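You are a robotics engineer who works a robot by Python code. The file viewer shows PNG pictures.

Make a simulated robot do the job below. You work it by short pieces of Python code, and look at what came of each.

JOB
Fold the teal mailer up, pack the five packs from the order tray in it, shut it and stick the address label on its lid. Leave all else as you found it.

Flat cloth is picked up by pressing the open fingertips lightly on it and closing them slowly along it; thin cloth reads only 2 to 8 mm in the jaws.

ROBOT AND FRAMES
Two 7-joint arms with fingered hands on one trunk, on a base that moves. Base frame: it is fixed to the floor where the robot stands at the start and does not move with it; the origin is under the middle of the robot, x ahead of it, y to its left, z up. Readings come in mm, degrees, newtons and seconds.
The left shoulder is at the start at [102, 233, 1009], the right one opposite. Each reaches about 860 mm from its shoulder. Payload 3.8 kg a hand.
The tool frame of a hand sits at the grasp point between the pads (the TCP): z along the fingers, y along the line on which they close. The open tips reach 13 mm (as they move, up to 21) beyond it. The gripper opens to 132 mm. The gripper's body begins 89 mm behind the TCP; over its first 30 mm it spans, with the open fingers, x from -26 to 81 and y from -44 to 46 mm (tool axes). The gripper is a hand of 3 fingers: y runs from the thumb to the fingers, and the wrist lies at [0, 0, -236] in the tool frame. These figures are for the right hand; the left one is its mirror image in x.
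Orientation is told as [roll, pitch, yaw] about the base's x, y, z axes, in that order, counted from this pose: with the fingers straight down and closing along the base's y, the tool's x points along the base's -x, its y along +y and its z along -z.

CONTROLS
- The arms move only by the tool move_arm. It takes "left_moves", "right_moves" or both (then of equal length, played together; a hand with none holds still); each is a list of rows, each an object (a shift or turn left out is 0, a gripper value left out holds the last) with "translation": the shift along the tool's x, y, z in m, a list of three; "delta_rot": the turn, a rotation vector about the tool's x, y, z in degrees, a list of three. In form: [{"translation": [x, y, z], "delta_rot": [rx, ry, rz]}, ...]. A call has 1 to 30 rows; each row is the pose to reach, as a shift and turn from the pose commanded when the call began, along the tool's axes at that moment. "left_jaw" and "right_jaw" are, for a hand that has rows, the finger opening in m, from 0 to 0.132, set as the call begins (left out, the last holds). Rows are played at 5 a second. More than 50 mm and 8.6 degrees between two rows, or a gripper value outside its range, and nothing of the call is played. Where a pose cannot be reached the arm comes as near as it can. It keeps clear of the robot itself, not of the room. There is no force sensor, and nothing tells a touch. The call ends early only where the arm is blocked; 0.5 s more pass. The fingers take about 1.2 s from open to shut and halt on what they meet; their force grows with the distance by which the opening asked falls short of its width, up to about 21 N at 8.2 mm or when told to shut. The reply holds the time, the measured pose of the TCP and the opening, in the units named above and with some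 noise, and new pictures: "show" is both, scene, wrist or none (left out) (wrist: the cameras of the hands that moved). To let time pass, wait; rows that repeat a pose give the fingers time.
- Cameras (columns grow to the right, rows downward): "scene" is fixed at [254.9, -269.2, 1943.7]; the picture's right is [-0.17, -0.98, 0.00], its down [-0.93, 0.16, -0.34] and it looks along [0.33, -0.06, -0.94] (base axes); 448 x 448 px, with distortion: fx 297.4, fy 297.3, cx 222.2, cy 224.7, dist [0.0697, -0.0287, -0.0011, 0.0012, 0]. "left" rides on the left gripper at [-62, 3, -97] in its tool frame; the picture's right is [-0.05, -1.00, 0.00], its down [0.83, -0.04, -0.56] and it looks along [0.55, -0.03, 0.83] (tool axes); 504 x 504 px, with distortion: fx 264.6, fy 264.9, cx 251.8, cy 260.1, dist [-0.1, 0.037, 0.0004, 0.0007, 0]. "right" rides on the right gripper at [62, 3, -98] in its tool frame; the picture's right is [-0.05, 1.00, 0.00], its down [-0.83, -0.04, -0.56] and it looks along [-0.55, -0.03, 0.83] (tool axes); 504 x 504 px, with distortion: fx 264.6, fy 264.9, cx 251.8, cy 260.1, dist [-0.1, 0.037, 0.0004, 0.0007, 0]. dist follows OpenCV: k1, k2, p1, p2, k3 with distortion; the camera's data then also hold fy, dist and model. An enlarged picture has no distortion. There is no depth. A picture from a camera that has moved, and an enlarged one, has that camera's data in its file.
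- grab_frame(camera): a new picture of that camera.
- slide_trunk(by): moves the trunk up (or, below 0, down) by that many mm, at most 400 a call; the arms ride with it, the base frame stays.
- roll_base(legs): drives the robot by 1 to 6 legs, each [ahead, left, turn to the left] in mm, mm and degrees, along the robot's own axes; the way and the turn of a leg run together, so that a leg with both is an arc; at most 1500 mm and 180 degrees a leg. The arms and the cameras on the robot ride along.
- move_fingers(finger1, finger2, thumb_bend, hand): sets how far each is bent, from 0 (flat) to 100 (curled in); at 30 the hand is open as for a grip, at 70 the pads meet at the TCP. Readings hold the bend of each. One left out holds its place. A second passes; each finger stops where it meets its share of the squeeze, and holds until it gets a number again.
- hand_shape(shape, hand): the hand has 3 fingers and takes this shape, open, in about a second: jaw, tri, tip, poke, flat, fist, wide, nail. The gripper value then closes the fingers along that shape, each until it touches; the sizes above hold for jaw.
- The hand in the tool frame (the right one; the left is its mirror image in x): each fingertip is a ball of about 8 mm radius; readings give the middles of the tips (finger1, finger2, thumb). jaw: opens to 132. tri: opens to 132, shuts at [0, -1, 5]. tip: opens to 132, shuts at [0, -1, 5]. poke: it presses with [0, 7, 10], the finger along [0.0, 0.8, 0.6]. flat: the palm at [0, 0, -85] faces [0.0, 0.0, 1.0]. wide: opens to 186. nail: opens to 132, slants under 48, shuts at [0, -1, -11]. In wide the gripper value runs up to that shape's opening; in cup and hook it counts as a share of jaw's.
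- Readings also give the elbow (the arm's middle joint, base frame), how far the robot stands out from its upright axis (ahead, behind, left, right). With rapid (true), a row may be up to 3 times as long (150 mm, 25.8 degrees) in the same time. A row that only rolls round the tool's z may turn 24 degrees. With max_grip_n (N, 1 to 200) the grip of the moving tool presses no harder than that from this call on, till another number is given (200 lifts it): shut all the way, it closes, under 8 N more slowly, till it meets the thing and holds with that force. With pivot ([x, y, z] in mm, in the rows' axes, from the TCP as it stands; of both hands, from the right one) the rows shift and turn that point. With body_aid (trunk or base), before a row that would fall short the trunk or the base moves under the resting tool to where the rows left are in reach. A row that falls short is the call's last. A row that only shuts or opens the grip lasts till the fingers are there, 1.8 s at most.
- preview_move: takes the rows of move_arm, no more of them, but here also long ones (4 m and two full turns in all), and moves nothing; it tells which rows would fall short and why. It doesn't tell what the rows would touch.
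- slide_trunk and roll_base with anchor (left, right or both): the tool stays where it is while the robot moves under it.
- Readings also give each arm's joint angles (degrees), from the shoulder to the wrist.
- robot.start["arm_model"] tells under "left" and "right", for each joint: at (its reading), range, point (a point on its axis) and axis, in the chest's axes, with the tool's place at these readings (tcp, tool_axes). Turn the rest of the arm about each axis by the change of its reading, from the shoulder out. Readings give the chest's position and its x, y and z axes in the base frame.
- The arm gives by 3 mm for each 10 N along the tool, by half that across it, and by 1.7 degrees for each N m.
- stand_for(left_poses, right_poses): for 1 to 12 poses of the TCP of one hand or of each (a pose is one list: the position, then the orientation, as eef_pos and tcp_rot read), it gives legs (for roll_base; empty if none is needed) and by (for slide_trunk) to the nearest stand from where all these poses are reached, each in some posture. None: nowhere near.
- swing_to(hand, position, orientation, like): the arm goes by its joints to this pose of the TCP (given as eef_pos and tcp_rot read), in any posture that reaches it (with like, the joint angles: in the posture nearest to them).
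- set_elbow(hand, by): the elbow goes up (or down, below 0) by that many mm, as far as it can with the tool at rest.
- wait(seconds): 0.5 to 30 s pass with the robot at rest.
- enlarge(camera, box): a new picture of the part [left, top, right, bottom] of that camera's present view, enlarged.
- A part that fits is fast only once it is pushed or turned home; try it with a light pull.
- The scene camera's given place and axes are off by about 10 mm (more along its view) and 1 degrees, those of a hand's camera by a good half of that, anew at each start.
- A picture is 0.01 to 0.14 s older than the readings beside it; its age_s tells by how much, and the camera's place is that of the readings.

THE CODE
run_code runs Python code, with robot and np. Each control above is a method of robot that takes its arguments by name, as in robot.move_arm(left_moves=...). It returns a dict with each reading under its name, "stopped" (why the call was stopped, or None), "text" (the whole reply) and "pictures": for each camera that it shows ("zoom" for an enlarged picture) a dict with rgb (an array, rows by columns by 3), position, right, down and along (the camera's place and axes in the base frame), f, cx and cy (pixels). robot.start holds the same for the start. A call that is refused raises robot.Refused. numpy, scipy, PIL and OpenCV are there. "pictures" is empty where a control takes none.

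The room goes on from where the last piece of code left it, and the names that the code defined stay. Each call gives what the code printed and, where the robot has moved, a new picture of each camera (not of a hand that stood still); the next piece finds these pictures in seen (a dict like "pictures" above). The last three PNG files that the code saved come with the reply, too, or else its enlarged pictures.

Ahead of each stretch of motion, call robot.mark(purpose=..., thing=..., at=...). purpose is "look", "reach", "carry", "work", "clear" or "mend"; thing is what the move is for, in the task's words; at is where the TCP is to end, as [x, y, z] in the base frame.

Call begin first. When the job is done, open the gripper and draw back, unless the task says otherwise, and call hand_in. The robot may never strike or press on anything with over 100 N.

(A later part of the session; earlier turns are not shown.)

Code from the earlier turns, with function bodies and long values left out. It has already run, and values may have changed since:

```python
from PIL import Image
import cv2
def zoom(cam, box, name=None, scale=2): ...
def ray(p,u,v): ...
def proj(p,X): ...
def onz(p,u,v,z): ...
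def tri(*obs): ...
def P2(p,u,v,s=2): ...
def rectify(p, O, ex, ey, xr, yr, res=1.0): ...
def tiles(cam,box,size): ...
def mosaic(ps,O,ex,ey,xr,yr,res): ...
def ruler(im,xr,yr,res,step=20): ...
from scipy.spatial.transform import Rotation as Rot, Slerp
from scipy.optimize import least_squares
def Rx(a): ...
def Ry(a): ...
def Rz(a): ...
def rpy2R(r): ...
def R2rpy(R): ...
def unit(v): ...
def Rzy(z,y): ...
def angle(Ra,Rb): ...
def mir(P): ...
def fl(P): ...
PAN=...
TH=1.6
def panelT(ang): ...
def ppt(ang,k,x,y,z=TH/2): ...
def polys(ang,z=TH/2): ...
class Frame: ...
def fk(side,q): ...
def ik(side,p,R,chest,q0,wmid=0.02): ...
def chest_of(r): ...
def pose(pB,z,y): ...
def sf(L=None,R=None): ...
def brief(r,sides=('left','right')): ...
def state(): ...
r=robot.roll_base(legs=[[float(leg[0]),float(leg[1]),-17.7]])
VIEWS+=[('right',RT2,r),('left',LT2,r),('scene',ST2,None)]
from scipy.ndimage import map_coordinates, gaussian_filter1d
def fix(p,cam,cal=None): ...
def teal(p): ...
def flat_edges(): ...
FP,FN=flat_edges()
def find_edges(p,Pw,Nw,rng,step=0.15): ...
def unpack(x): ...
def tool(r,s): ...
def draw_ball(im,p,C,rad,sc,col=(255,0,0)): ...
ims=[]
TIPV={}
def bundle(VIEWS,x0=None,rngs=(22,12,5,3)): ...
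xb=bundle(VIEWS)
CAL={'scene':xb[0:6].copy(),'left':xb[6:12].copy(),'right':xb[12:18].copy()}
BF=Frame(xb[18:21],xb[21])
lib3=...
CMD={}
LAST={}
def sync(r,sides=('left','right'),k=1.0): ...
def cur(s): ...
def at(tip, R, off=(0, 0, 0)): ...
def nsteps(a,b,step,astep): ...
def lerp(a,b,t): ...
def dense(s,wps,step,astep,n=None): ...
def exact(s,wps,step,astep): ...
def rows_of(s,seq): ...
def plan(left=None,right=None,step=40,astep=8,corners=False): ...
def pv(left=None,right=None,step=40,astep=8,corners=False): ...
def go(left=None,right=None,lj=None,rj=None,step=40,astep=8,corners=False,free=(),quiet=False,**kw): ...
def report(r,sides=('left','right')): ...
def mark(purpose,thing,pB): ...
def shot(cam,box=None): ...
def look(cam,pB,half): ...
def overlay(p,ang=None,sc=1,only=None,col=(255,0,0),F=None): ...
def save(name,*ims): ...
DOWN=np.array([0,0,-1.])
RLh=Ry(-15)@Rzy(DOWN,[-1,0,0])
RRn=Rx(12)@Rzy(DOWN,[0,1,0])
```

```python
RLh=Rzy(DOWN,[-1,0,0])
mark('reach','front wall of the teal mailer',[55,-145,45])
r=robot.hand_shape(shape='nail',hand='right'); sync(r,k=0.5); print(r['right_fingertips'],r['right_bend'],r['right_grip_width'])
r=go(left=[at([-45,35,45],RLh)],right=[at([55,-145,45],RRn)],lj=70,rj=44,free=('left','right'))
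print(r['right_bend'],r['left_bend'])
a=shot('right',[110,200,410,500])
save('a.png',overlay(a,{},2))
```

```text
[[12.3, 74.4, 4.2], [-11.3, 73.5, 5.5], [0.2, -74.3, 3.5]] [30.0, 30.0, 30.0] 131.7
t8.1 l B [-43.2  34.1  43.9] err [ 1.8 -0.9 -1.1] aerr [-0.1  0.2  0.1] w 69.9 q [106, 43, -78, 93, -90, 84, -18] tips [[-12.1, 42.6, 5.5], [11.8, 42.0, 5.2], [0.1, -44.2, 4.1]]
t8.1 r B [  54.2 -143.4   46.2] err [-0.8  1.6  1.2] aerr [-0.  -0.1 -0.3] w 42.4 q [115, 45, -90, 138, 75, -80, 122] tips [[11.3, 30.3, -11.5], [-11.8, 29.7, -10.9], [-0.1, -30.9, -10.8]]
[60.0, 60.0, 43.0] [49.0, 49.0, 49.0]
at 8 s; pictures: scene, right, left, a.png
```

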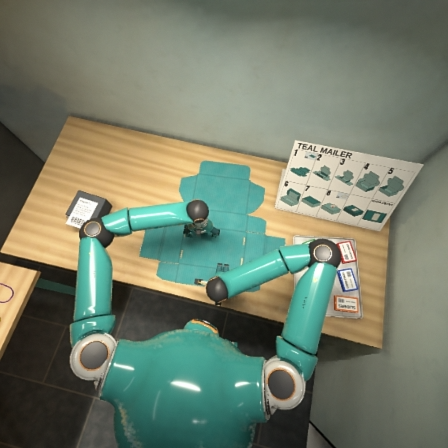

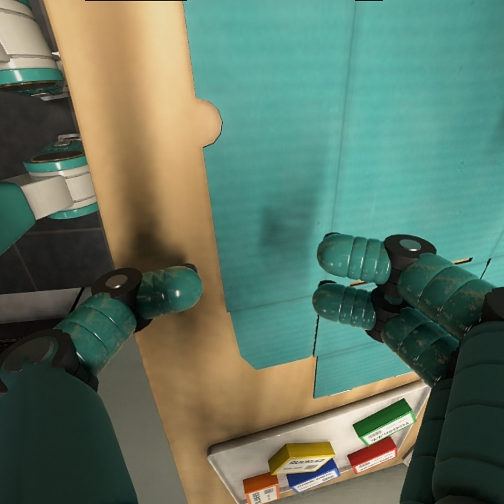

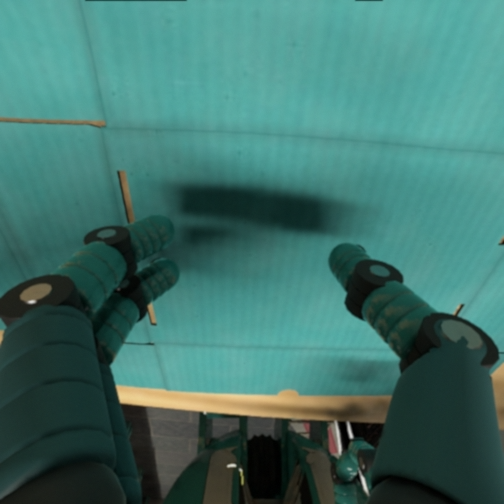

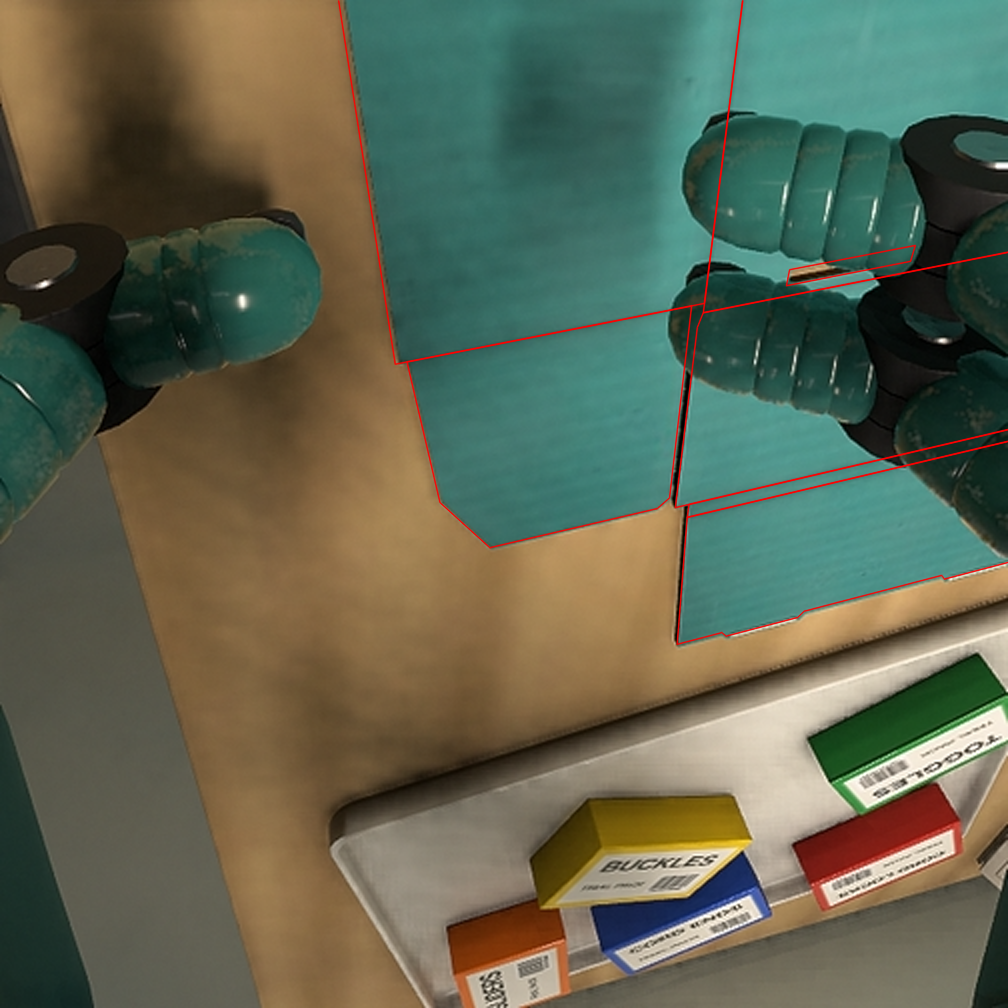

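```python
a=shot('right',[130,245,214,329]); b=shot('right',[300,225,384,309]); c=shot('left',[320,420,404,504])
P,R=tool(LAST['r'],'right')
ia=overlay(a);ib=overlay(b)
for t in LAST['r']['right_fingertips']:
    draw_ball(ia,a,P+R@t,8,1); draw_ball(ib,b,P+R@t,8,1)
save('a.png',ia,ib,overlay(c))
VIEWS+=[('right',tiles('right',[170,0,400,410],150),LAST['r']),('left',tiles('left',[0,100,504,420],200),LAST['r'])]
```

```text
at 8 s; pictures: a.png
```

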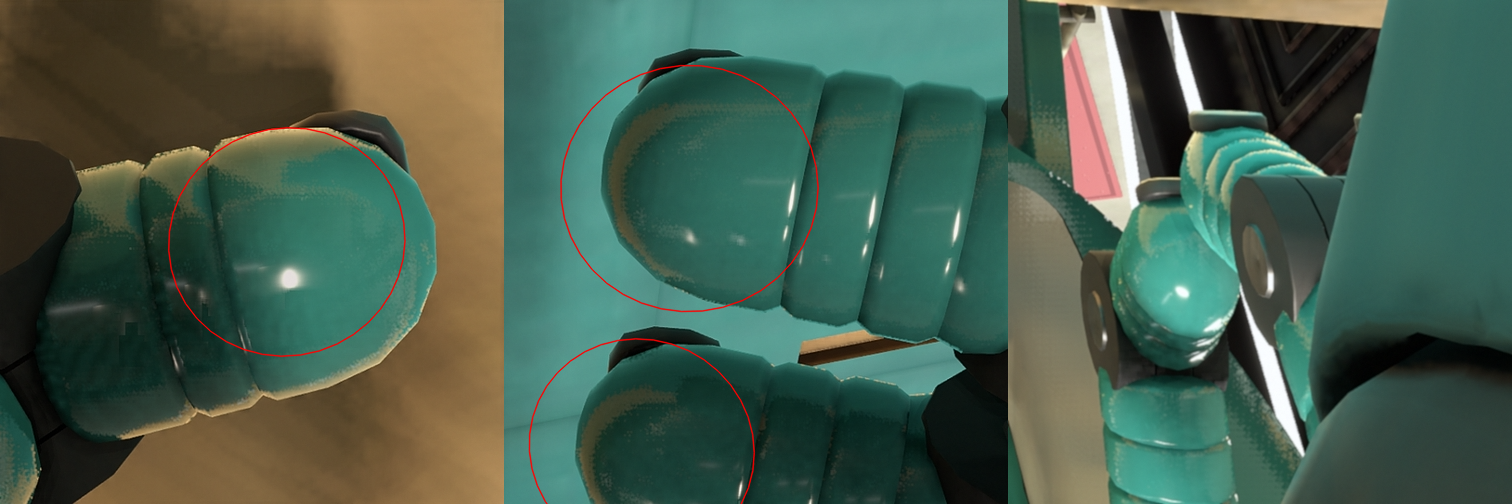

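```python
xb2=bundle(VIEWS,x0=xb,rngs=(4,3))
for k,s in enumerate(['scene','left','right']): CAL[s]=xb2[6*k:6*k+6].copy()
BF=Frame(xb2[18:21],xb2[21])
a=shot('right',[130,245,214,329]); c=shot('left',[320,420,404,504])
P,R=tool(LAST['r'],'right')
for nm,u1,u2 in[('ball',(315,262),(168,275)),('nail corner',(400,140),(131,186))]:
    X,e=tri((a,*u1),(c,*u2)); print(nm,R.T@(X-P),e)
c2=shot('left',[330,430,372,472]); a2=shot('right',[165,250,207,292])
save('a.png',overlay(a2),overlay(c2))
```

```text
2265 rms 0.23 [ 571.  -288.8  806.6  -18.4] 0.9968
2286 rms 0.22 [ 571.  -288.8  806.6  -18.4] 0.9968
[[-1.55 -3.9  -1.98 -0.06  0.18  0.59]
 [-0.86 -0.18 -4.94  0.21  0.    0.19]
 [-1.3  -3.32 -0.6  -0.02  0.36  0.08]]
[[-0.   -0.    0.    0.   -0.    0.  ]
 [-0.1  -0.28  0.3   0.11  0.03  0.12]
 [ 0.29  0.26 -0.04 -0.06  0.09  0.12]
 [-0.01 -0.09  0.07 -0.06 -0.01  0.06]
 [ 0.04 -0.19 -0.04  0.09  0.01 -0.03]
 [ 0.04  0.07 -0.33 -0.1   0.04 -0.04]
 [-0.39  0.04 -0.1  -0.03 -0.1  -0.05]
 [ 0.    0.   -0.   -0.    0.    0.  ]
 [-0.01  0.06 -0.06  0.05  0.02 -0.12]
 [ 0.   -0.12  0.06  0.04  0.    0.01]]
sd [3.97 2.68 3.82 0.11 0.19 0.17 1.75 2.34 2.67 0.27 0.19 0.17 0.92 1.59 2.69 0.11 0.15 0.17 1.09 1.23 3.05 0.18 0.  ]
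ball [  3.  -26.5 -19. ] [np.float64(0.9507397186397257), np.float64(0.9507397186396824)]
nail corner [  6.7 -22.4  -8.8] [np.float64(0.2475395714252438), np.float64(0.2475395714251865)]
at 8 s; pictures: a.png
```

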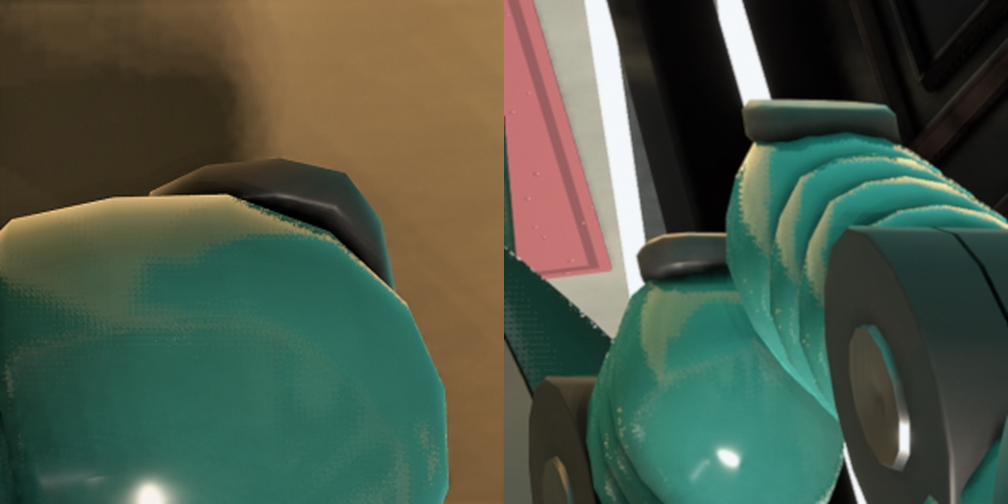

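```python
NT=np.array([0,-27,-1.])
RRn=Rx(5)@Rzy(DOWN,[0,1,0])
mark('reach','front wall of the teal mailer',at([55,-166,-1],RRn,NT)[0])
r=go(left=[at([-45,35,22],RLh),at([-45,35,11],RLh)],right=[at([55,-166,10],RRn,NT),at([55,-166,-1],RRn,NT)],step=12,corners=True)
a=shot('right',[120,200,280,360]); b=shot('left',[100,170,400,470])
save('a.png',overlay(a,{}),overlay(b,{}))
```

```text
t9.4 l B [-46.2  32.7  11.9] err [-1.2 -2.3  0.9] aerr [-0.   0.1  0.1] w 69.8 q [103, 42, -80, 92, -93, 82, -18] tips [[-12.1, 42.6, 5.5], [11.8, 42.0, 5.2], [0.1, -44.2, 4.1]]
t9.4 r B [  53.6 -138.3   -0.4] err [-1.4  0.7 -0.8] aerr [ 0.1  0.3 -0.2] w 42.6 q [109, 46, -93, 132, 75, -75, 113] tips [[11.3, 30.3, -11.5], [-11.8, 29.7, -10.9], [-0.1, -30.9, -10.8]]
at 9 s; pictures: scene, right, left, a.png
```

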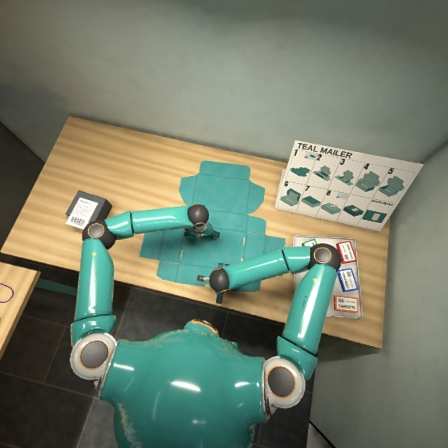

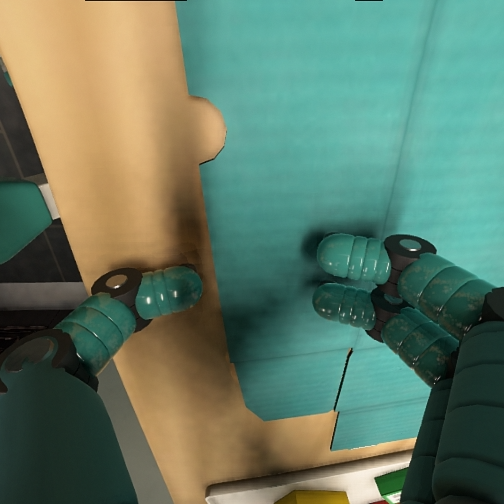

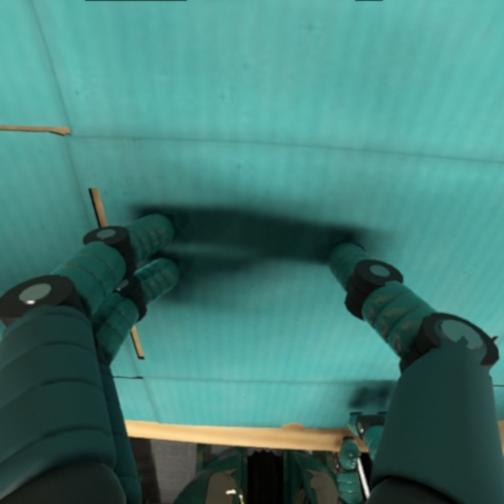

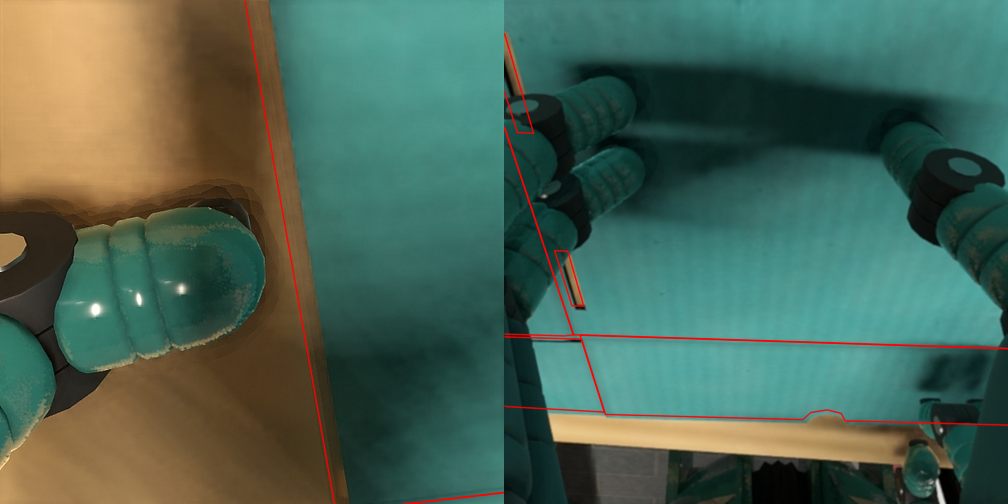

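```python
VIEWS+=[('right',tiles('right',[170,0,400,460],150),LAST['r']),('left',tiles('left',[0,330,504,480],150),LAST['r'])]
xb3=bundle(VIEWS,x0=xb2,rngs=(5,3))
c=shot('left',[325,400,395,470])
b=shot('left',[300,215,384,299])
save('a.png',overlay(c),overlay(b))
```

```text
2339 rms 0.24 [ 571.6 -289.3  805.8  -18.5] 0.9975
2389 rms 0.23 [ 571.6 -289.3  805.7  -18.5] 0.9976
[[-1.37 -4.28 -1.84 -0.06  0.2   0.63]
 [-0.91 -1.15 -4.56  0.28  0.01  0.25]
 [-1.59 -3.14  0.02 -0.01  0.35  0.1 ]]
[[-0.   -0.    0.    0.   -0.    0.  ]
 [-0.09 -0.35  0.37  0.11  0.03  0.14]
 [ 0.29  0.26 -0.04 -0.06  0.09  0.12]
 [-0.   -0.11  0.1  -0.06 -0.01  0.07]
 [ 0.03 -0.17 -0.03  0.08  0.01 -0.03]
 [ 0.05  0.06 -0.27 -0.1   0.03 -0.03]
 [-0.4   0.13 -0.23 -0.06 -0.1  -0.04]
 [ 0.    0.   -0.   -0.    0.    0.  ]
 [ 0.43 -0.16  0.06  0.1   0.08 -0.11]
 [ 0.   -0.02  0.01  0.01 -0.   -0.01]
 [-0.5   0.34 -0.27 -0.06 -0.04 -0.05]
 [ 0.01 -0.29  0.18  0.1   0.01  0.02]]
sd [3.96 2.65 3.59 0.11 0.19 0.17 1.63 2.27 2.63 0.27 0.18 0.17 0.8  1.56 2.57 0.11 0.15 0.17 0.9  1.12 2.91 0.18 0.  ]
at 9 s; pictures: a.png
```

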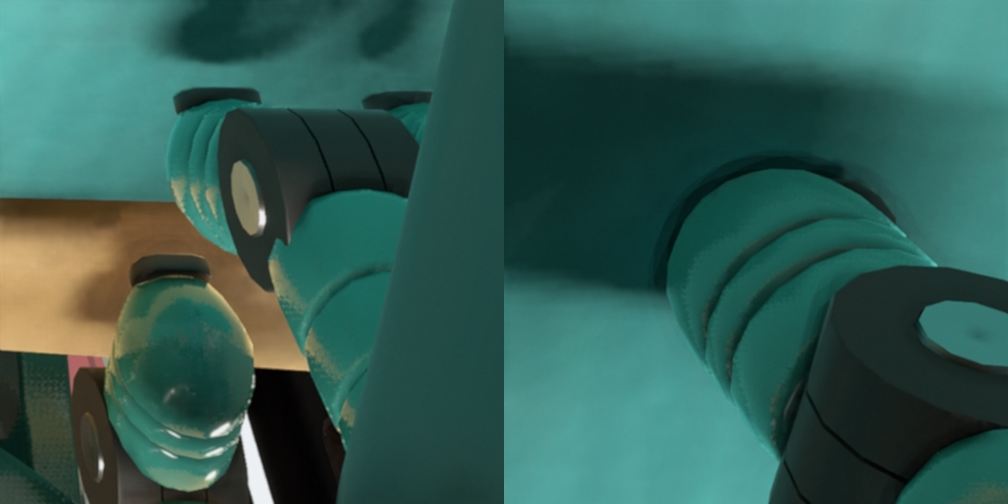

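```python
for k,s in enumerate(['scene','left','right']): CAL[s]=xb3[6*k:6*k+6].copy()
BF=Frame(xb3[18:21],xb3[21])
c=shot('left',[325,400,395,470]); a=shot('right',[120,200,280,360])
def onB(p,u,v,z=0): return BF.b(onz(p,u,v,BF.O[2]+z))
print('edge',onB(c,170,202,TH),'nail',onB(c,170,256,0), 'cam',BF.b(c['position']))
print('edge',onB(a,297,205,TH),'nail',onB(a,249,215,0),onB(a,249,215,5), 'cam',BF.b(a['position']))
X,e=tri((a,244,203),(c,133,264)); print(BF.b(X),e)
print(cur('right')[0],at([0,0,0],cur('right')[1],-NT)[0]+cur('right')[0], cur('left')[0])
```

```text
edge [  54.3 -159.5    1.6] nail [  60.3 -180.1    0. ] cam [-49.8  97.7 112.6]
edge [  52.8 -155.8    1.6] nail [  54.8 -162.9    0. ] [  51.4 -162.     5. ] cam [ -10.1 -144.6   95.7]
[  47.3 -161.6    8.5] [np.float64(0.13892956057934336), np.float64(0.1389295605794322)]
[  54.8 -139.7    1.2] [  54.8 -166.7   -0.1] [-45.3  34.2  11.9]
at 9 s; pictures: 166_zoom.png, 167_zoom.png
```

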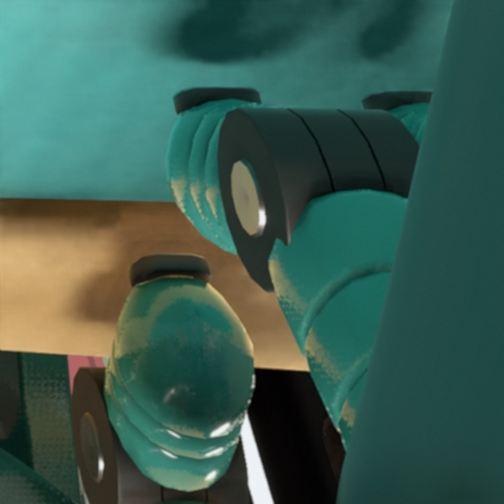

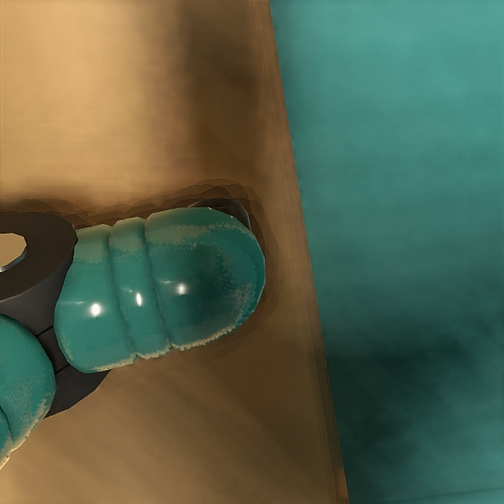

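```python
def rel(s,d,R=None):
    p,R0_=cur(s); return (p+np.array(d,float),R0_ if R is None else R)
r=go(left=[rel('left',[0,0,-7])],right=[rel('right',[0,0,-7])],step=4)
c=shot('left',[325,400,395,470]); a=shot('right',[120,200,280,360])
save('a.png',overlay(c),overlay(a))
```

```text
t10.2 l B [-45.6  33.3  11.5] err [-0.3 -0.9  6.6] aerr [0.3 0.3 0.1] w 70.3 q [103, 42, -80, 92, -93, 82, -18] tips [[-12.1, 42.6, 5.5], [11.8, 42.0, 5.2], [0.1, -44.2, 4.1]]
t10.2 r B [  55.  -140.6   -2.6] err [ 0.2 -0.9  3.1] aerr [ 0.2  0.3 -0.2] w 42.6 q [109, 45, -94, 132, 74, -74, 114] tips [[11.3, 30.3, -11.5], [-11.8, 29.7, -10.9], [-0.1, -30.9, -10.8]]
at 10 s; pictures: scene, right, a.png
```

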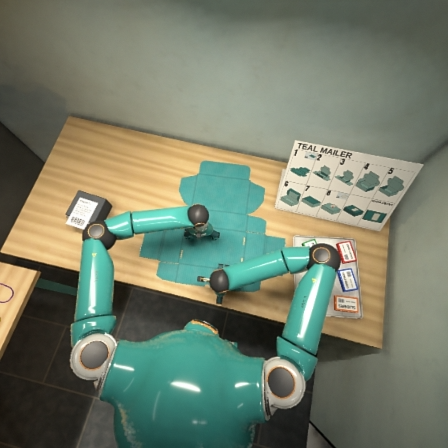

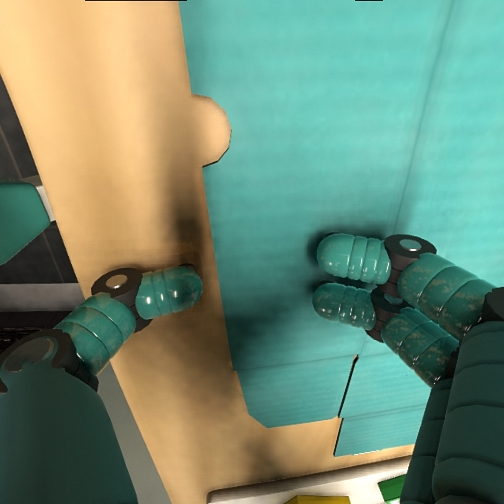

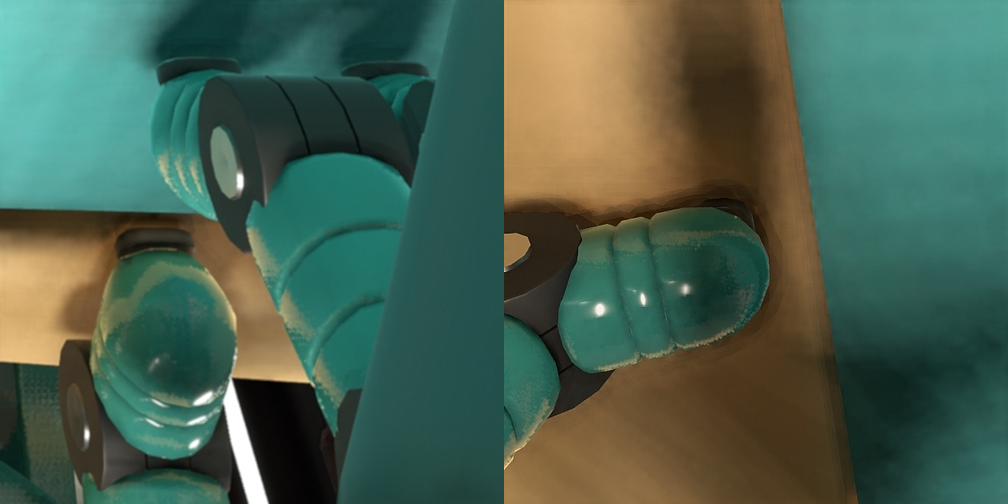

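```python
BF=Frame([571.6,-289.3,802.0],BF.yaw)
mark('work','front wall of the teal mailer',rel('right',[0,13,1])[0])
r=go(left=[rel('left',[0,0,2.5])],right=[rel('right',[0,13,1.2])],step=4)
c=shot('left',[325,400,395,470]); a=shot('right',[120,200,280,360])
save('a.png',overlay(c),overlay(a))
```

```text
t11.4 l B [-45.6  33.8  15.6] err [-0.3 -0.4  4.5] aerr [0.2 0.3 0.1] w 70.4 q [103, 42, -80, 92, -93, 82, -18] tips [[-12.1, 42.6, 5.5], [11.8, 42.0, 5.2], [0.1, -44.2, 4.1]]
t11.4 r B [  54.6 -128.6   -0.2] err [-0.3 -1.9  0.6] aerr [-0.1  0.3  0. ] w 46.3 q [109, 46, -94, 130, 75, -74, 111] tips [[11.3, 30.3, -11.5], [-11.8, 29.7, -10.9], [0.5, -33.6, -11.2]]
at 11 s; pictures: scene, right, a.png
```

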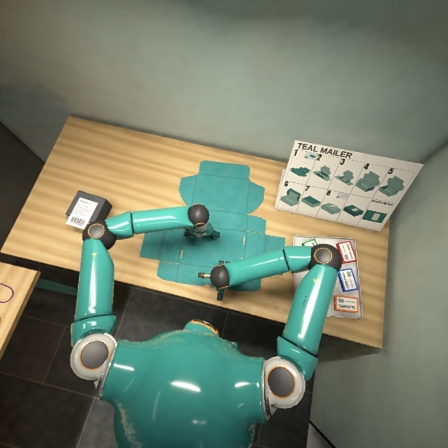

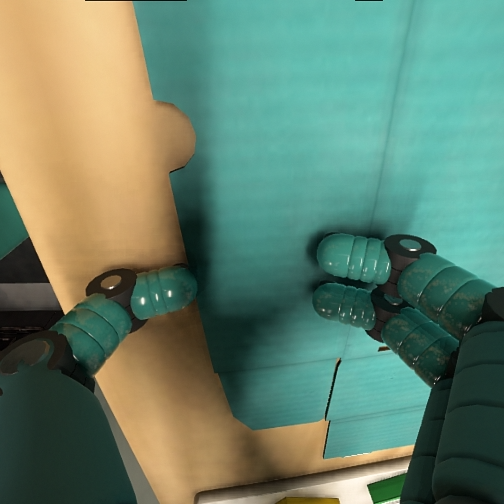

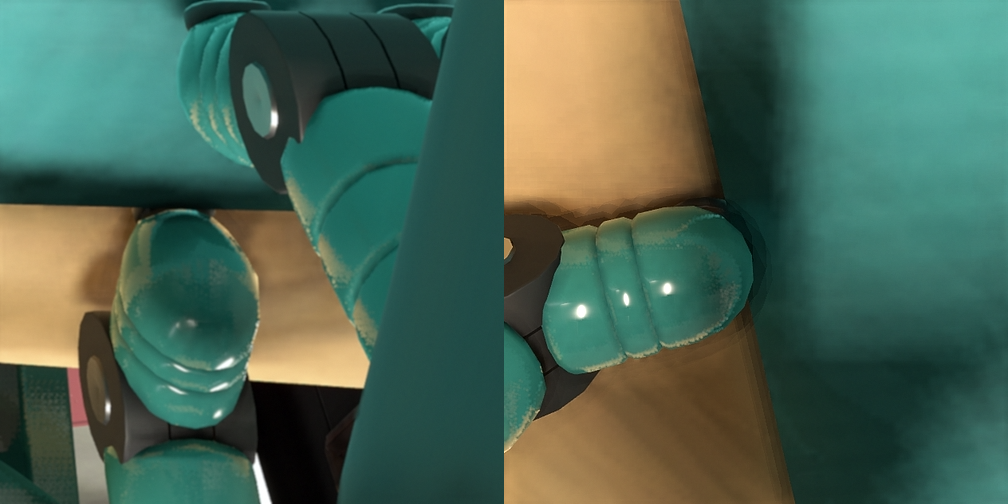

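```python
def arcF(phi,rad,X=55,off=0):
    a=np.radians(phi); return np.array([X,-81.7-rad*np.cos(a)-off*np.sin(a),0.8+rad*np.sin(a)-off*np.cos(a)])
print(cur('right')[0]+cur('right')[1]@NT)
r=go(right=[at(arcF(p,71.5,off=0.5),RRn,NT) for p in(3,7,12,18,25)],step=8,corners=True)
a=shot('right')
save('a.png',overlay(a,{'F':25},2,only=['F','eFR','base']))
```

```text
[  54.9 -153.7   -2.2]
t13.1 r B [  54.9 -120.4   31.2] err [-0.1 -0.7 -0.7] aerr [-0.   0.3  0.1] w 42.9 q [112, 48, -91, 130, 81, -75, 108] tips [[11.3, 30.3, -11.5], [-11.8, 29.7, -10.9], [-0.2, -30.9, -12.7]]
at 13 s; pictures: scene, right, a.png
```

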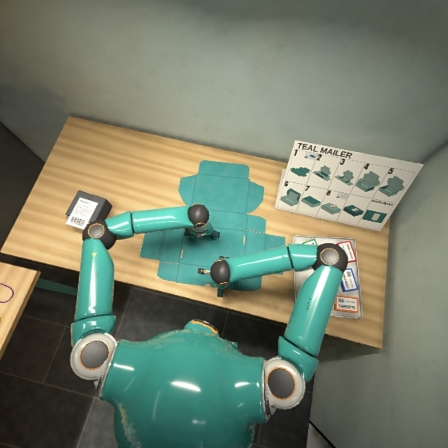

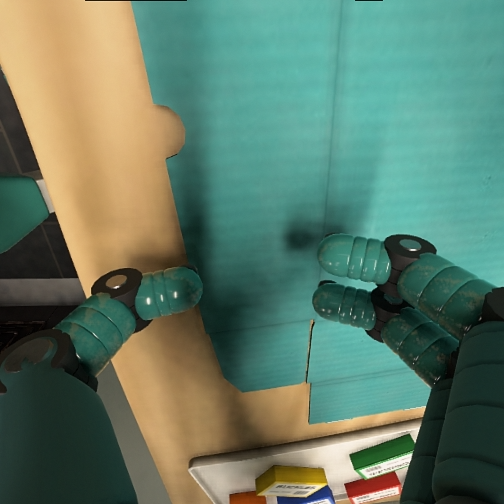

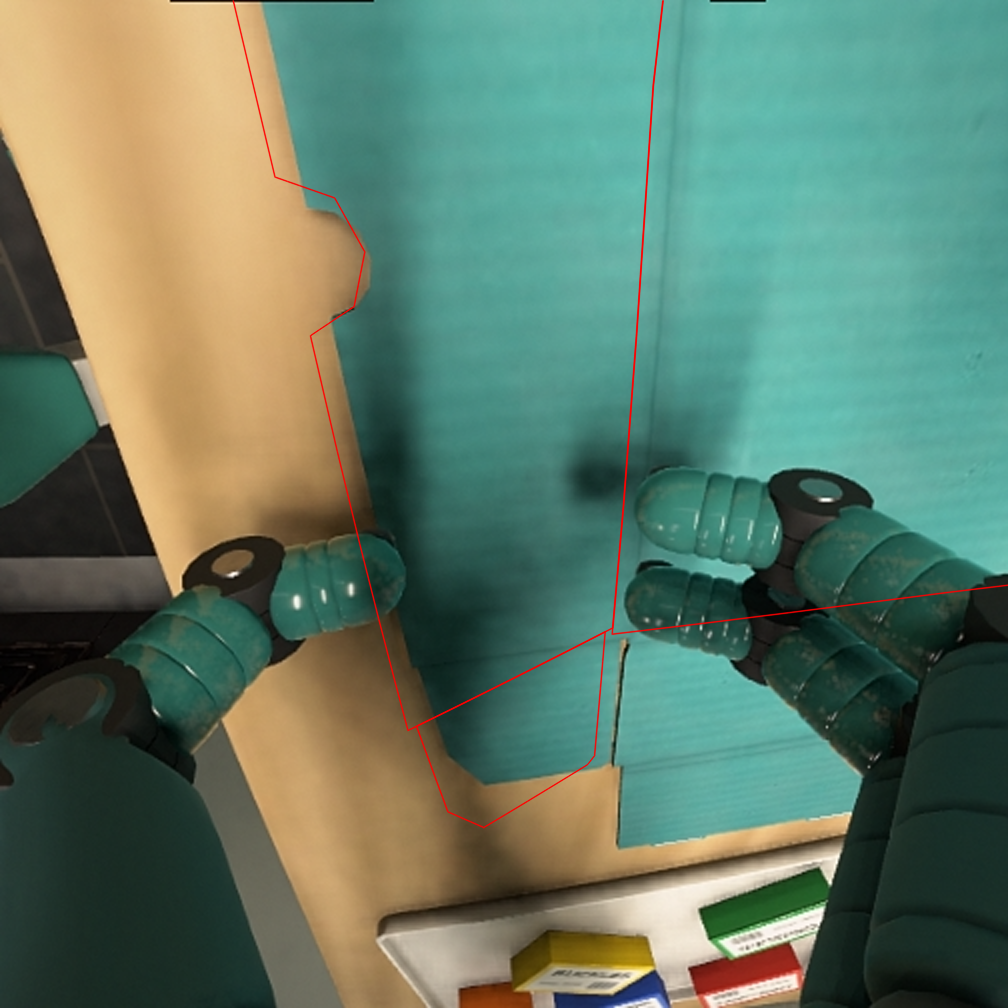

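```python
lib4=r'''
from matplotlib.path import Path as MPath
'''
try: exec(lib4); print('mpl ok')
except Exception as e: print(e)
def bundle_fixz(VIEWS,x0,z=802.0):
    nv=len(VIEWS); x=x0.copy()
    sig=np.r_[[7,7,12,.7,.7,.7]+[3,3,6,.4,.4,.4]*2]
    sv=np.concatenate([[.8,.8,.8,.2,.2,.2] if v[0]!='scene' else [.01]*3+[.001]*3 for v in VIEWS])
    def cam_of(x,vi,p):
        cam=VIEWS[vi][0]; k={'scene':0,'left':6,'right':12}[cam]
        return fix(p,cam,{cam:x[k:k+6]+x[23+6*vi:29+6*vi]})
    F=Frame(x[18:21],x[21]); sc=x[22]; obs=[]
    for vi,(cam,ts,_) in enumerate(VIEWS):
        for p in ts:
            teal(p); e=find_edges(cam_of(x,vi,p),F.w(FP*[sc,sc,1]),FN@F.R.T,3)
            if e: obs.append((vi,p,np.array([a for a,b in e]),np.array([b for a,b in e])))
    def res(x):
        F=Frame(x[18:21],x[21]); sc=x[22]; out=[]
        for vi,p,idx,uv in obs:
            q=cam_of(x,vi,p); d=np.outer((uv[:,0]-q['cx'])/q['f'],q['right'])+np.outer((uv[:,1]-q['cy'])/q['f'],q['down'])+q['along']
            X=q['position']+d*((F.O[2]+TH-q['position'][2])/d[:,2])[:,None]
            out.append(((F.b(X)-FP[idx]*[sc,sc,1])*FN[idx]).sum(1))
        e=np.concatenate(out); e=np.sign(e)*np.sqrt(2*(np.sqrt(1+e*e)-1))
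        return np.r_[e/2,x[:18]/sig,x[23:]/sv,(x[20]-z)/0.3]
    s=least_squares(res,x,x_scale='jac',max_nfev=15)
    with np.printoptions(precision=3): print(s.x[:18].reshape(3,6),s.x[18:23])
    return s.x
xb4=bundle_fixz(VIEWS,xb3)
for k,s in enumerate(['scene','left','right']): CAL[s]=xb4[6*k:6*k+6].copy()
BF=Frame([xb4[18],xb4[19],802.0],xb4[21]); BF0=BF
lib4=r'''
def inpoly(poly,pts):
    c=np.array(poly,np.float32).reshape(-1,1,2); x,y=pts[:,0],pts[:,1]; ins=np.zeros(len(pts),bool); P=np.array(poly,float)
    for (x1,y1),(x2,y2) in zip(P,np.roll(P,-1,0)):
        if y1!=y2: ins^=((y1>y)!=(y2>y))&(x<(x2-x1)*(y-y1)/(y2-y1)+x1)
    return ins
SAMP={}
for k,v in PAN.items():
    P=np.array(v[3],float); pts=[];tg=[]
    for a,b in zip(P,np.roll(P,-1,0)):
        L=np.linalg.norm(b-a)
        if L<9: continue
        t=(b-a)/L
        if k=='base': continue
        ax=np.array(v[2][:2],float); hp=np.array(v[1],float); nrm=np.array([-ax[1],ax[0]])
        if abs((a-hp)@nrm)<0.5 and abs((b-hp)@nrm)<0.5: continue
        for u in np.linspace(2,L-2,max(2,int(L/5))):
            q=a+t*u; hinge=False
            for k2,v2 in PAN.items():
                if v2[0]==k:
                    a2=np.array(v2[2][:2],float); n2=np.array([-a2[1],a2[0]])
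                    if abs((q-np.array(v2[1]))@n2)<0.5: hinge=k2
            pts.append(np.r_[q,TH/2]); tg.append((np.r_[t,0],hinge))
    if pts: SAMP[k]=(np.array(pts),np.array([t[0] for t in tg]),[t[1] for t in tg])
def model_pts(ang,keys):
    T=panelT(ang); return np.concatenate([SAMP[k][0]@T[k][0].T+T[k][1] for k in keys]),np.concatenate([SAMP[k][1]@T[k][0].T for k in keys])
def visible(ang,C,P):
    T=panelT(ang); vis=np.ones(len(P),bool)
    for k,(R,t) in T.items():
        c=R.T@(C-t); q=(P-t)@R; den=q[:,2]-c[2]; den[np.abs(den)<1e-9]=1e-9; s=(TH/2-c[2])/den
        hit=(s>0)&((1-s)*np.linalg.norm(q-c,axis=1)>3)
        vis&=~(hit&inpoly(PAN[k][3],(c+s[:,None]*(q-c))[:,:2]))
    return vis
def fit(pics,ang,free,keys=None,pose=True,rngs=(10,6,3,2),F=None,tealonly=False,verbose=True):
    F=F or BF; ang=dict(ang); keys=keys or list(SAMP)
    x=np.r_[0,0,0,[ang.get(k,0) for k in free]].astype(float); x0=x.copy()
    def un(x):
        a=dict(ang); a.update(zip(free,x[3:])); return (Frame(F.w([x[0],x[1],0]),F.yaw+x[2]) if pose else F),a
    hng=sum([SAMP[k][2] for k in keys],[])
    for rng in rngs:
        G,a=un(x); P,Tg=model_pts(a,keys); obs=[]
        use=np.array([h is False or abs(a.get(h,0))>25 for h in hng])
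        for p in pics:
            vis=visible(a,G.b(p['position']),P)&use; W=G.w(P); dep=(W-p['position'])@p['along']; vis&=dep>30
            uv=proj(p,W); t=proj(p,G.w(P+Tg*0.5))-uv; t/=np.linalg.norm(t,axis=1)[:,None]+1e-9; n=np.c_[-t[:,1],t[:,0]]; w=p['rgb'].shape[0]
            if 'sm' not in p: p['sm']=cv2.GaussianBlur(p['rgb'].astype(np.float32),(0,0),1.0)
            I=[];U=[];N=[];S=[]
            for i in np.where(vis&np.all((uv>3)&(uv<w-4),1))[0]:
                sc=p['f']/dep[i]; m=max(rng*sc,2.5); s=np.arange(-m,m+.01,0.5); q=uv[i]+s[:,None]*n[i]
                v=np.stack([map_coordinates(p['sm'][...,c],[q[:,1],q[:,0]],order=1,mode='nearest') for c in range(3)],1)
                if tealonly:
                    tl=v[:,1]-v[:,0]; g=np.abs(np.gradient(tl))*2
                    if tl.max()<30 or tl.min()>5: continue
                else: g=np.linalg.norm(np.gradient(v,axis=0),axis=1)*2
                j=np.argmax(g*(1-0.3*np.abs(s)/m))
                if g[j]<3 or j==0 or j==len(s)-1: continue
                I.append(i);U.append(q[j]);N.append(n[i]);S.append(sc)
            if I: obs.append((p,np.array(I),np.array(U),np.array(N),np.array(S)))
        def res(x):
            G,a=un(x); W=G.w(model_pts(a,keys)[0])
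            return np.r_[np.concatenate([((proj(p,W[I])-U)*N).sum(1)/S for p,I,U,N,S in obs]),(x-x0)*0.01]
        s=least_squares(res,x,loss='cauchy',f_scale=max(rng/5,0.5),max_nfev=20); x=s.x
    e=res(x); G,a=un(x)
    if verbose: print('fit n',len(e),'inl',int((np.abs(e)<1).sum()),'pose d',np.round(x[:3],1),{k:round(float(v),1) for k,v in zip(free,x[3:])})
    return G,a
def stiles(size=90):
    uv=proj(shot('scene'),BF.w([[-290,-170,0],[290,-170,0],[-200,400,0],[200,400,0],[0,80,300]])); l,t=uv.min(0); r_,b=uv.max(0)
    return [fix(p,'scene') for p in tiles('scene',[l,t,r_,b],size)]
'''
open('lib4.py','w').write(lib4); exec(lib4)
st=stiles(); pr=shot('right'); pl=shot('left')
G,ANG=fit(st,{},[],tealonly=True)
G2,ANG=fit([pr],{},['F'],tealonly=True,F=G)
G3,ANG=fit(st+[pr,pl],{},['F'],tealonly=True,F=G)
save('a.png',overlay(pr,ANG,F=G3),overlay(pl,ANG,F=G3))
```

```text
No module named 'matplotlib'
[[-1.498 -3.912  0.113 -0.076  0.23   0.658]
 [-1.033 -2.869 -1.963  0.377 -0.005  0.285]
 [-1.871 -4.815  2.625 -0.002  0.328  0.115]] [ 571.939 -289.881  802.036  -18.501    0.999]
fit n 372 inl 371 pose d [0.6 2.5 0.8] {}
fit n 76 inl 76 pose d [ 1.   1.3 -0.2] {'F': 1.1}
fit n 495 inl 484 pose d [ 0.1 -0.   0. ] {'F': 1.5}
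at 13 s; pictures: a.png
```

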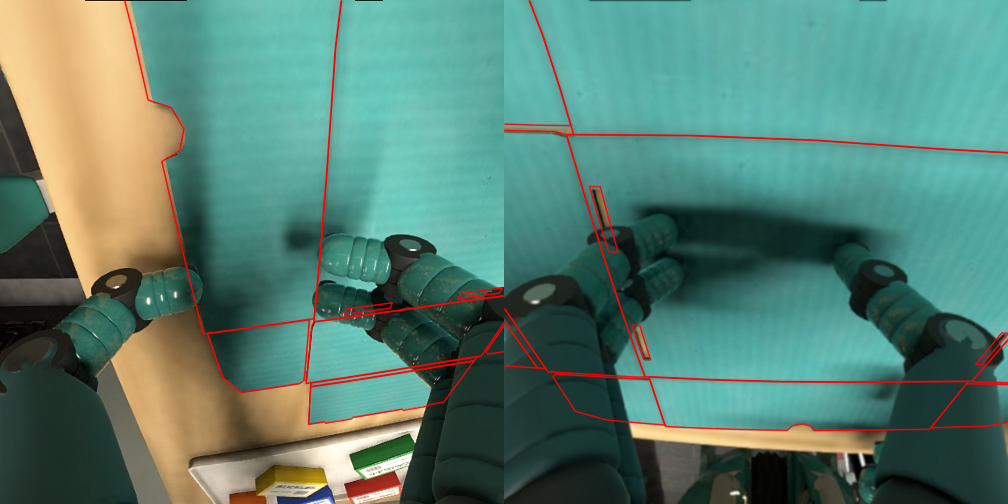

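```python
BF=G
rt=[shot('right',b) for b in([120,0,270,150],[130,100,280,250],[170,300,320,450],[280,290,430,440])]
G2,ANG=fit(rt,{},['F'],tealonly=True,rngs=(4,2,1.5))
a=shot('right',[195,320,295,420]); b=shot('right',[130,90,220,180]); c=shot('left',[250,385,334,469])
save('a.png',overlay(a),overlay(b),overlay(c))
```

```text
fit n 156 inl 153 pose d [ 1.9  1.5 -0.1] {'F': 1.2}
at 13 s; pictures: a.png
```

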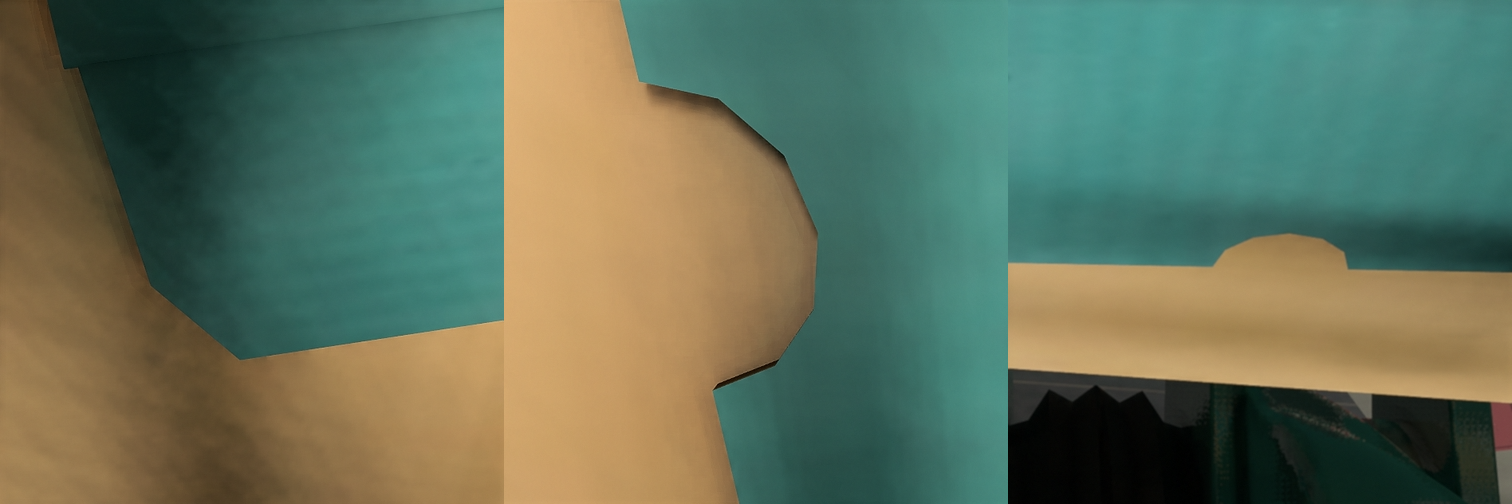

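```python
for vi in (8,10):
    ts=[fix(p,'right') for p in VIEWS[vi][1]]
    fit(ts,{},['F'],tealonly=True,rngs=(5,3,2,1.5),F=BF0)
a=shot('right',[170,120,230,180])
p=VIEWS[10][1]
Image.fromarray(np.hstack([p[0]['rgb'],p[2]['rgb'],a['rgb']])).save('a.png')
```

```text
fit n 171 inl 171 pose d [ 3.4 -0.3 -0. ] {'F': -0.9}
fit n 109 inl 108 pose d [ 1.3  1.1 -0.1] {'F': -0.1}
at 13 s; pictures: a.png
```

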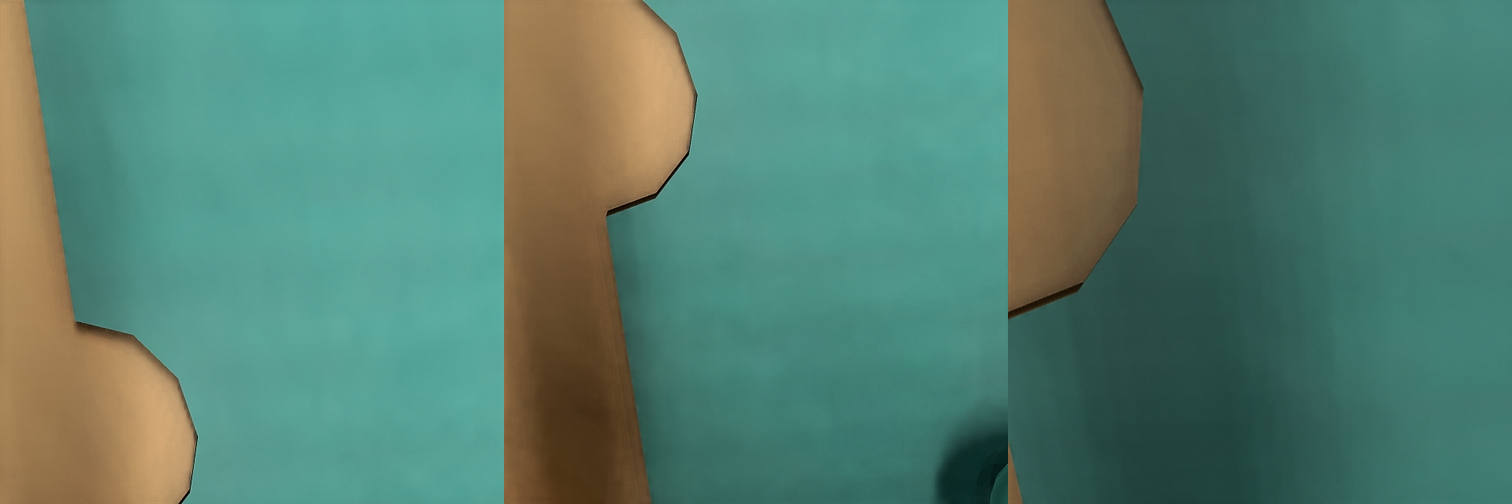

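```python
BF=Frame(BF.w([0.8,0.5,0]),BF.yaw)
NT=np.array([0,-24.5,-1.5]); RRn=Rx(10)@Rzy(DOWN,[0,1,0])
mark('mend','front wall of the teal mailer',at([55,-150,0],RRn,NT)[0])
r=go(right=[at([55,-162,14],RRn,NT),at([55,-163,3],RRn,NT),at([55,-161,-1],RRn,NT),at([55,-155,-1],RRn,NT),at([55,-150.5,-0.5],RRn,NT)],step=20,corners=True,max_grip_n=4)
c=shot('left',[325,400,395,470]); a=shot('right',[120,200,280,360])
save('a.png',overlay(c),overlay(a))
```

```text
t14.8 r B [  54.3 -128.     1.2] err [-0.7 -1.9 -1.1] aerr [-0.4 -0.1  0.1] w 46.6 q [110, 45, -95, 132, 70, -76, 115] tips [[11.3, 30.3, -11.5], [-11.8, 29.7, -10.9], [-0.4, -33.2, -11.1]]
at 15 s; pictures: scene, right, a.png
```

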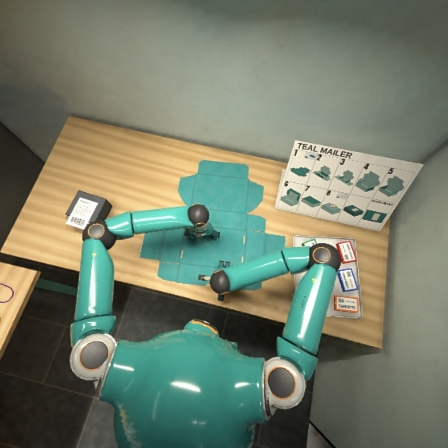

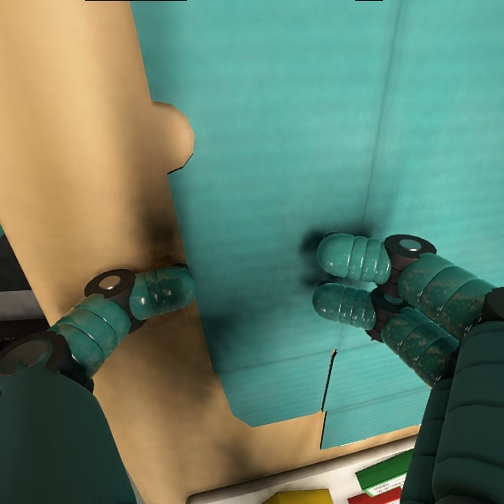

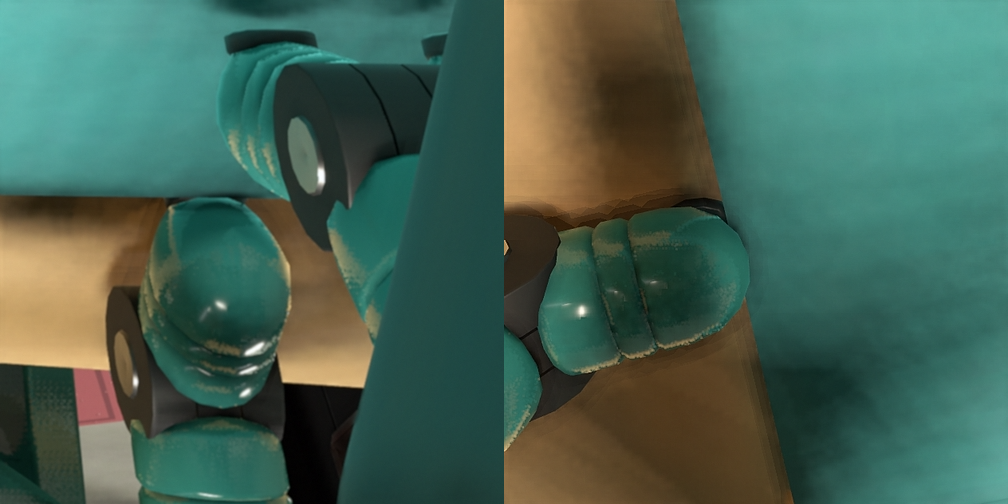

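```python
st=stiles()
G,_=fit(st,{'F':1.5},[],tealonly=True)
rt=[shot('right',b) for b in([120,0,270,150],[130,100,280,250],[170,300,320,450],[280,310,430,460])]
G2,ANG=fit(rt,{'F':1.5},['F'],tealonly=True,rngs=(4,2,1.5),F=G)
a=shot('right',[160,245,210,295]);c=shot('left',[340,410,382,452])
save('a.png',overlay(a),overlay(c))
```

```text
fit n 369 inl 367 pose d [-0.5  0.6  0.5] {}
fit n 95 inl 93 pose d [ 1.9  0.5 -0.1] {'F': -0.4}
at 15 s; pictures: a.png
```

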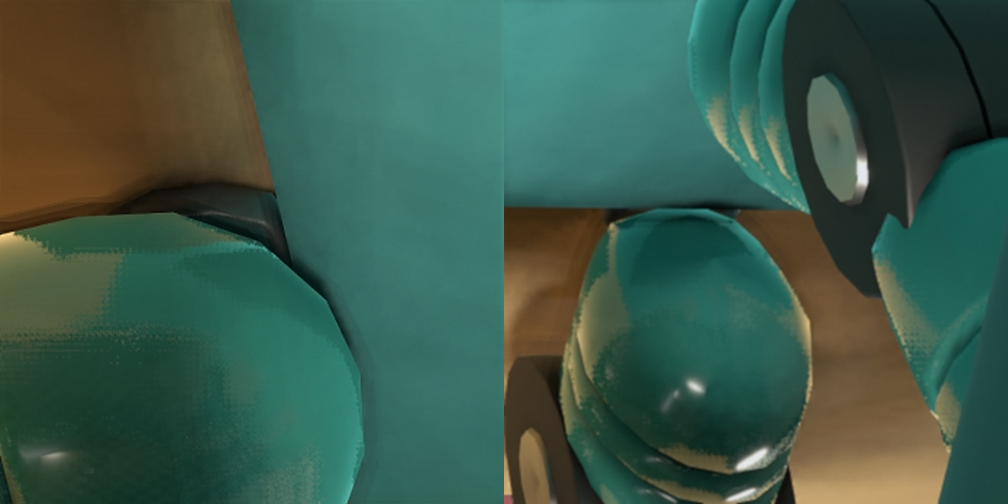

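```python
BF=G
print(cur('right')[0]+cur('right')[1]@NT)
mark('work','front wall of the teal mailer',at(arcF(7,69),RRn,NT)[0])
r=go(right=[at(arcF(p,69,off=0.5),RRn,NT) for p in(2,4.5,7)],step=8,corners=True)
rt=[shot('right',b) for b in([120,0,270,150],[130,100,280,250],[170,300,320,450],[280,310,430,460])]
G2,ANG=fit(rt,{'F':3},['F'],tealonly=True,rngs=(8,4,2,1.5))
a=shot('right',[160,245,210,295]);c=shot('left',[330,405,400,475])
save('a.png',overlay(a),overlay(c))
```

```text
[  54.1 -151.6   -0.5]
t15.8 r B [  53.3 -125.7    9.6] err [-1.7  0.2 -1.9] aerr [0.3 0.  0.2] w 42.5 q [110, 46, -94, 133, 70, -76, 114] tips [[11.3, 30.3, -11.5], [-11.8, 29.7, -10.9], [-0.2, -30.3, -11.9]]
fit n 92 inl 82 pose d [9.6 3.6 1.5] {'F': -0.0}
at 16 s; pictures: scene, right, a.png
```

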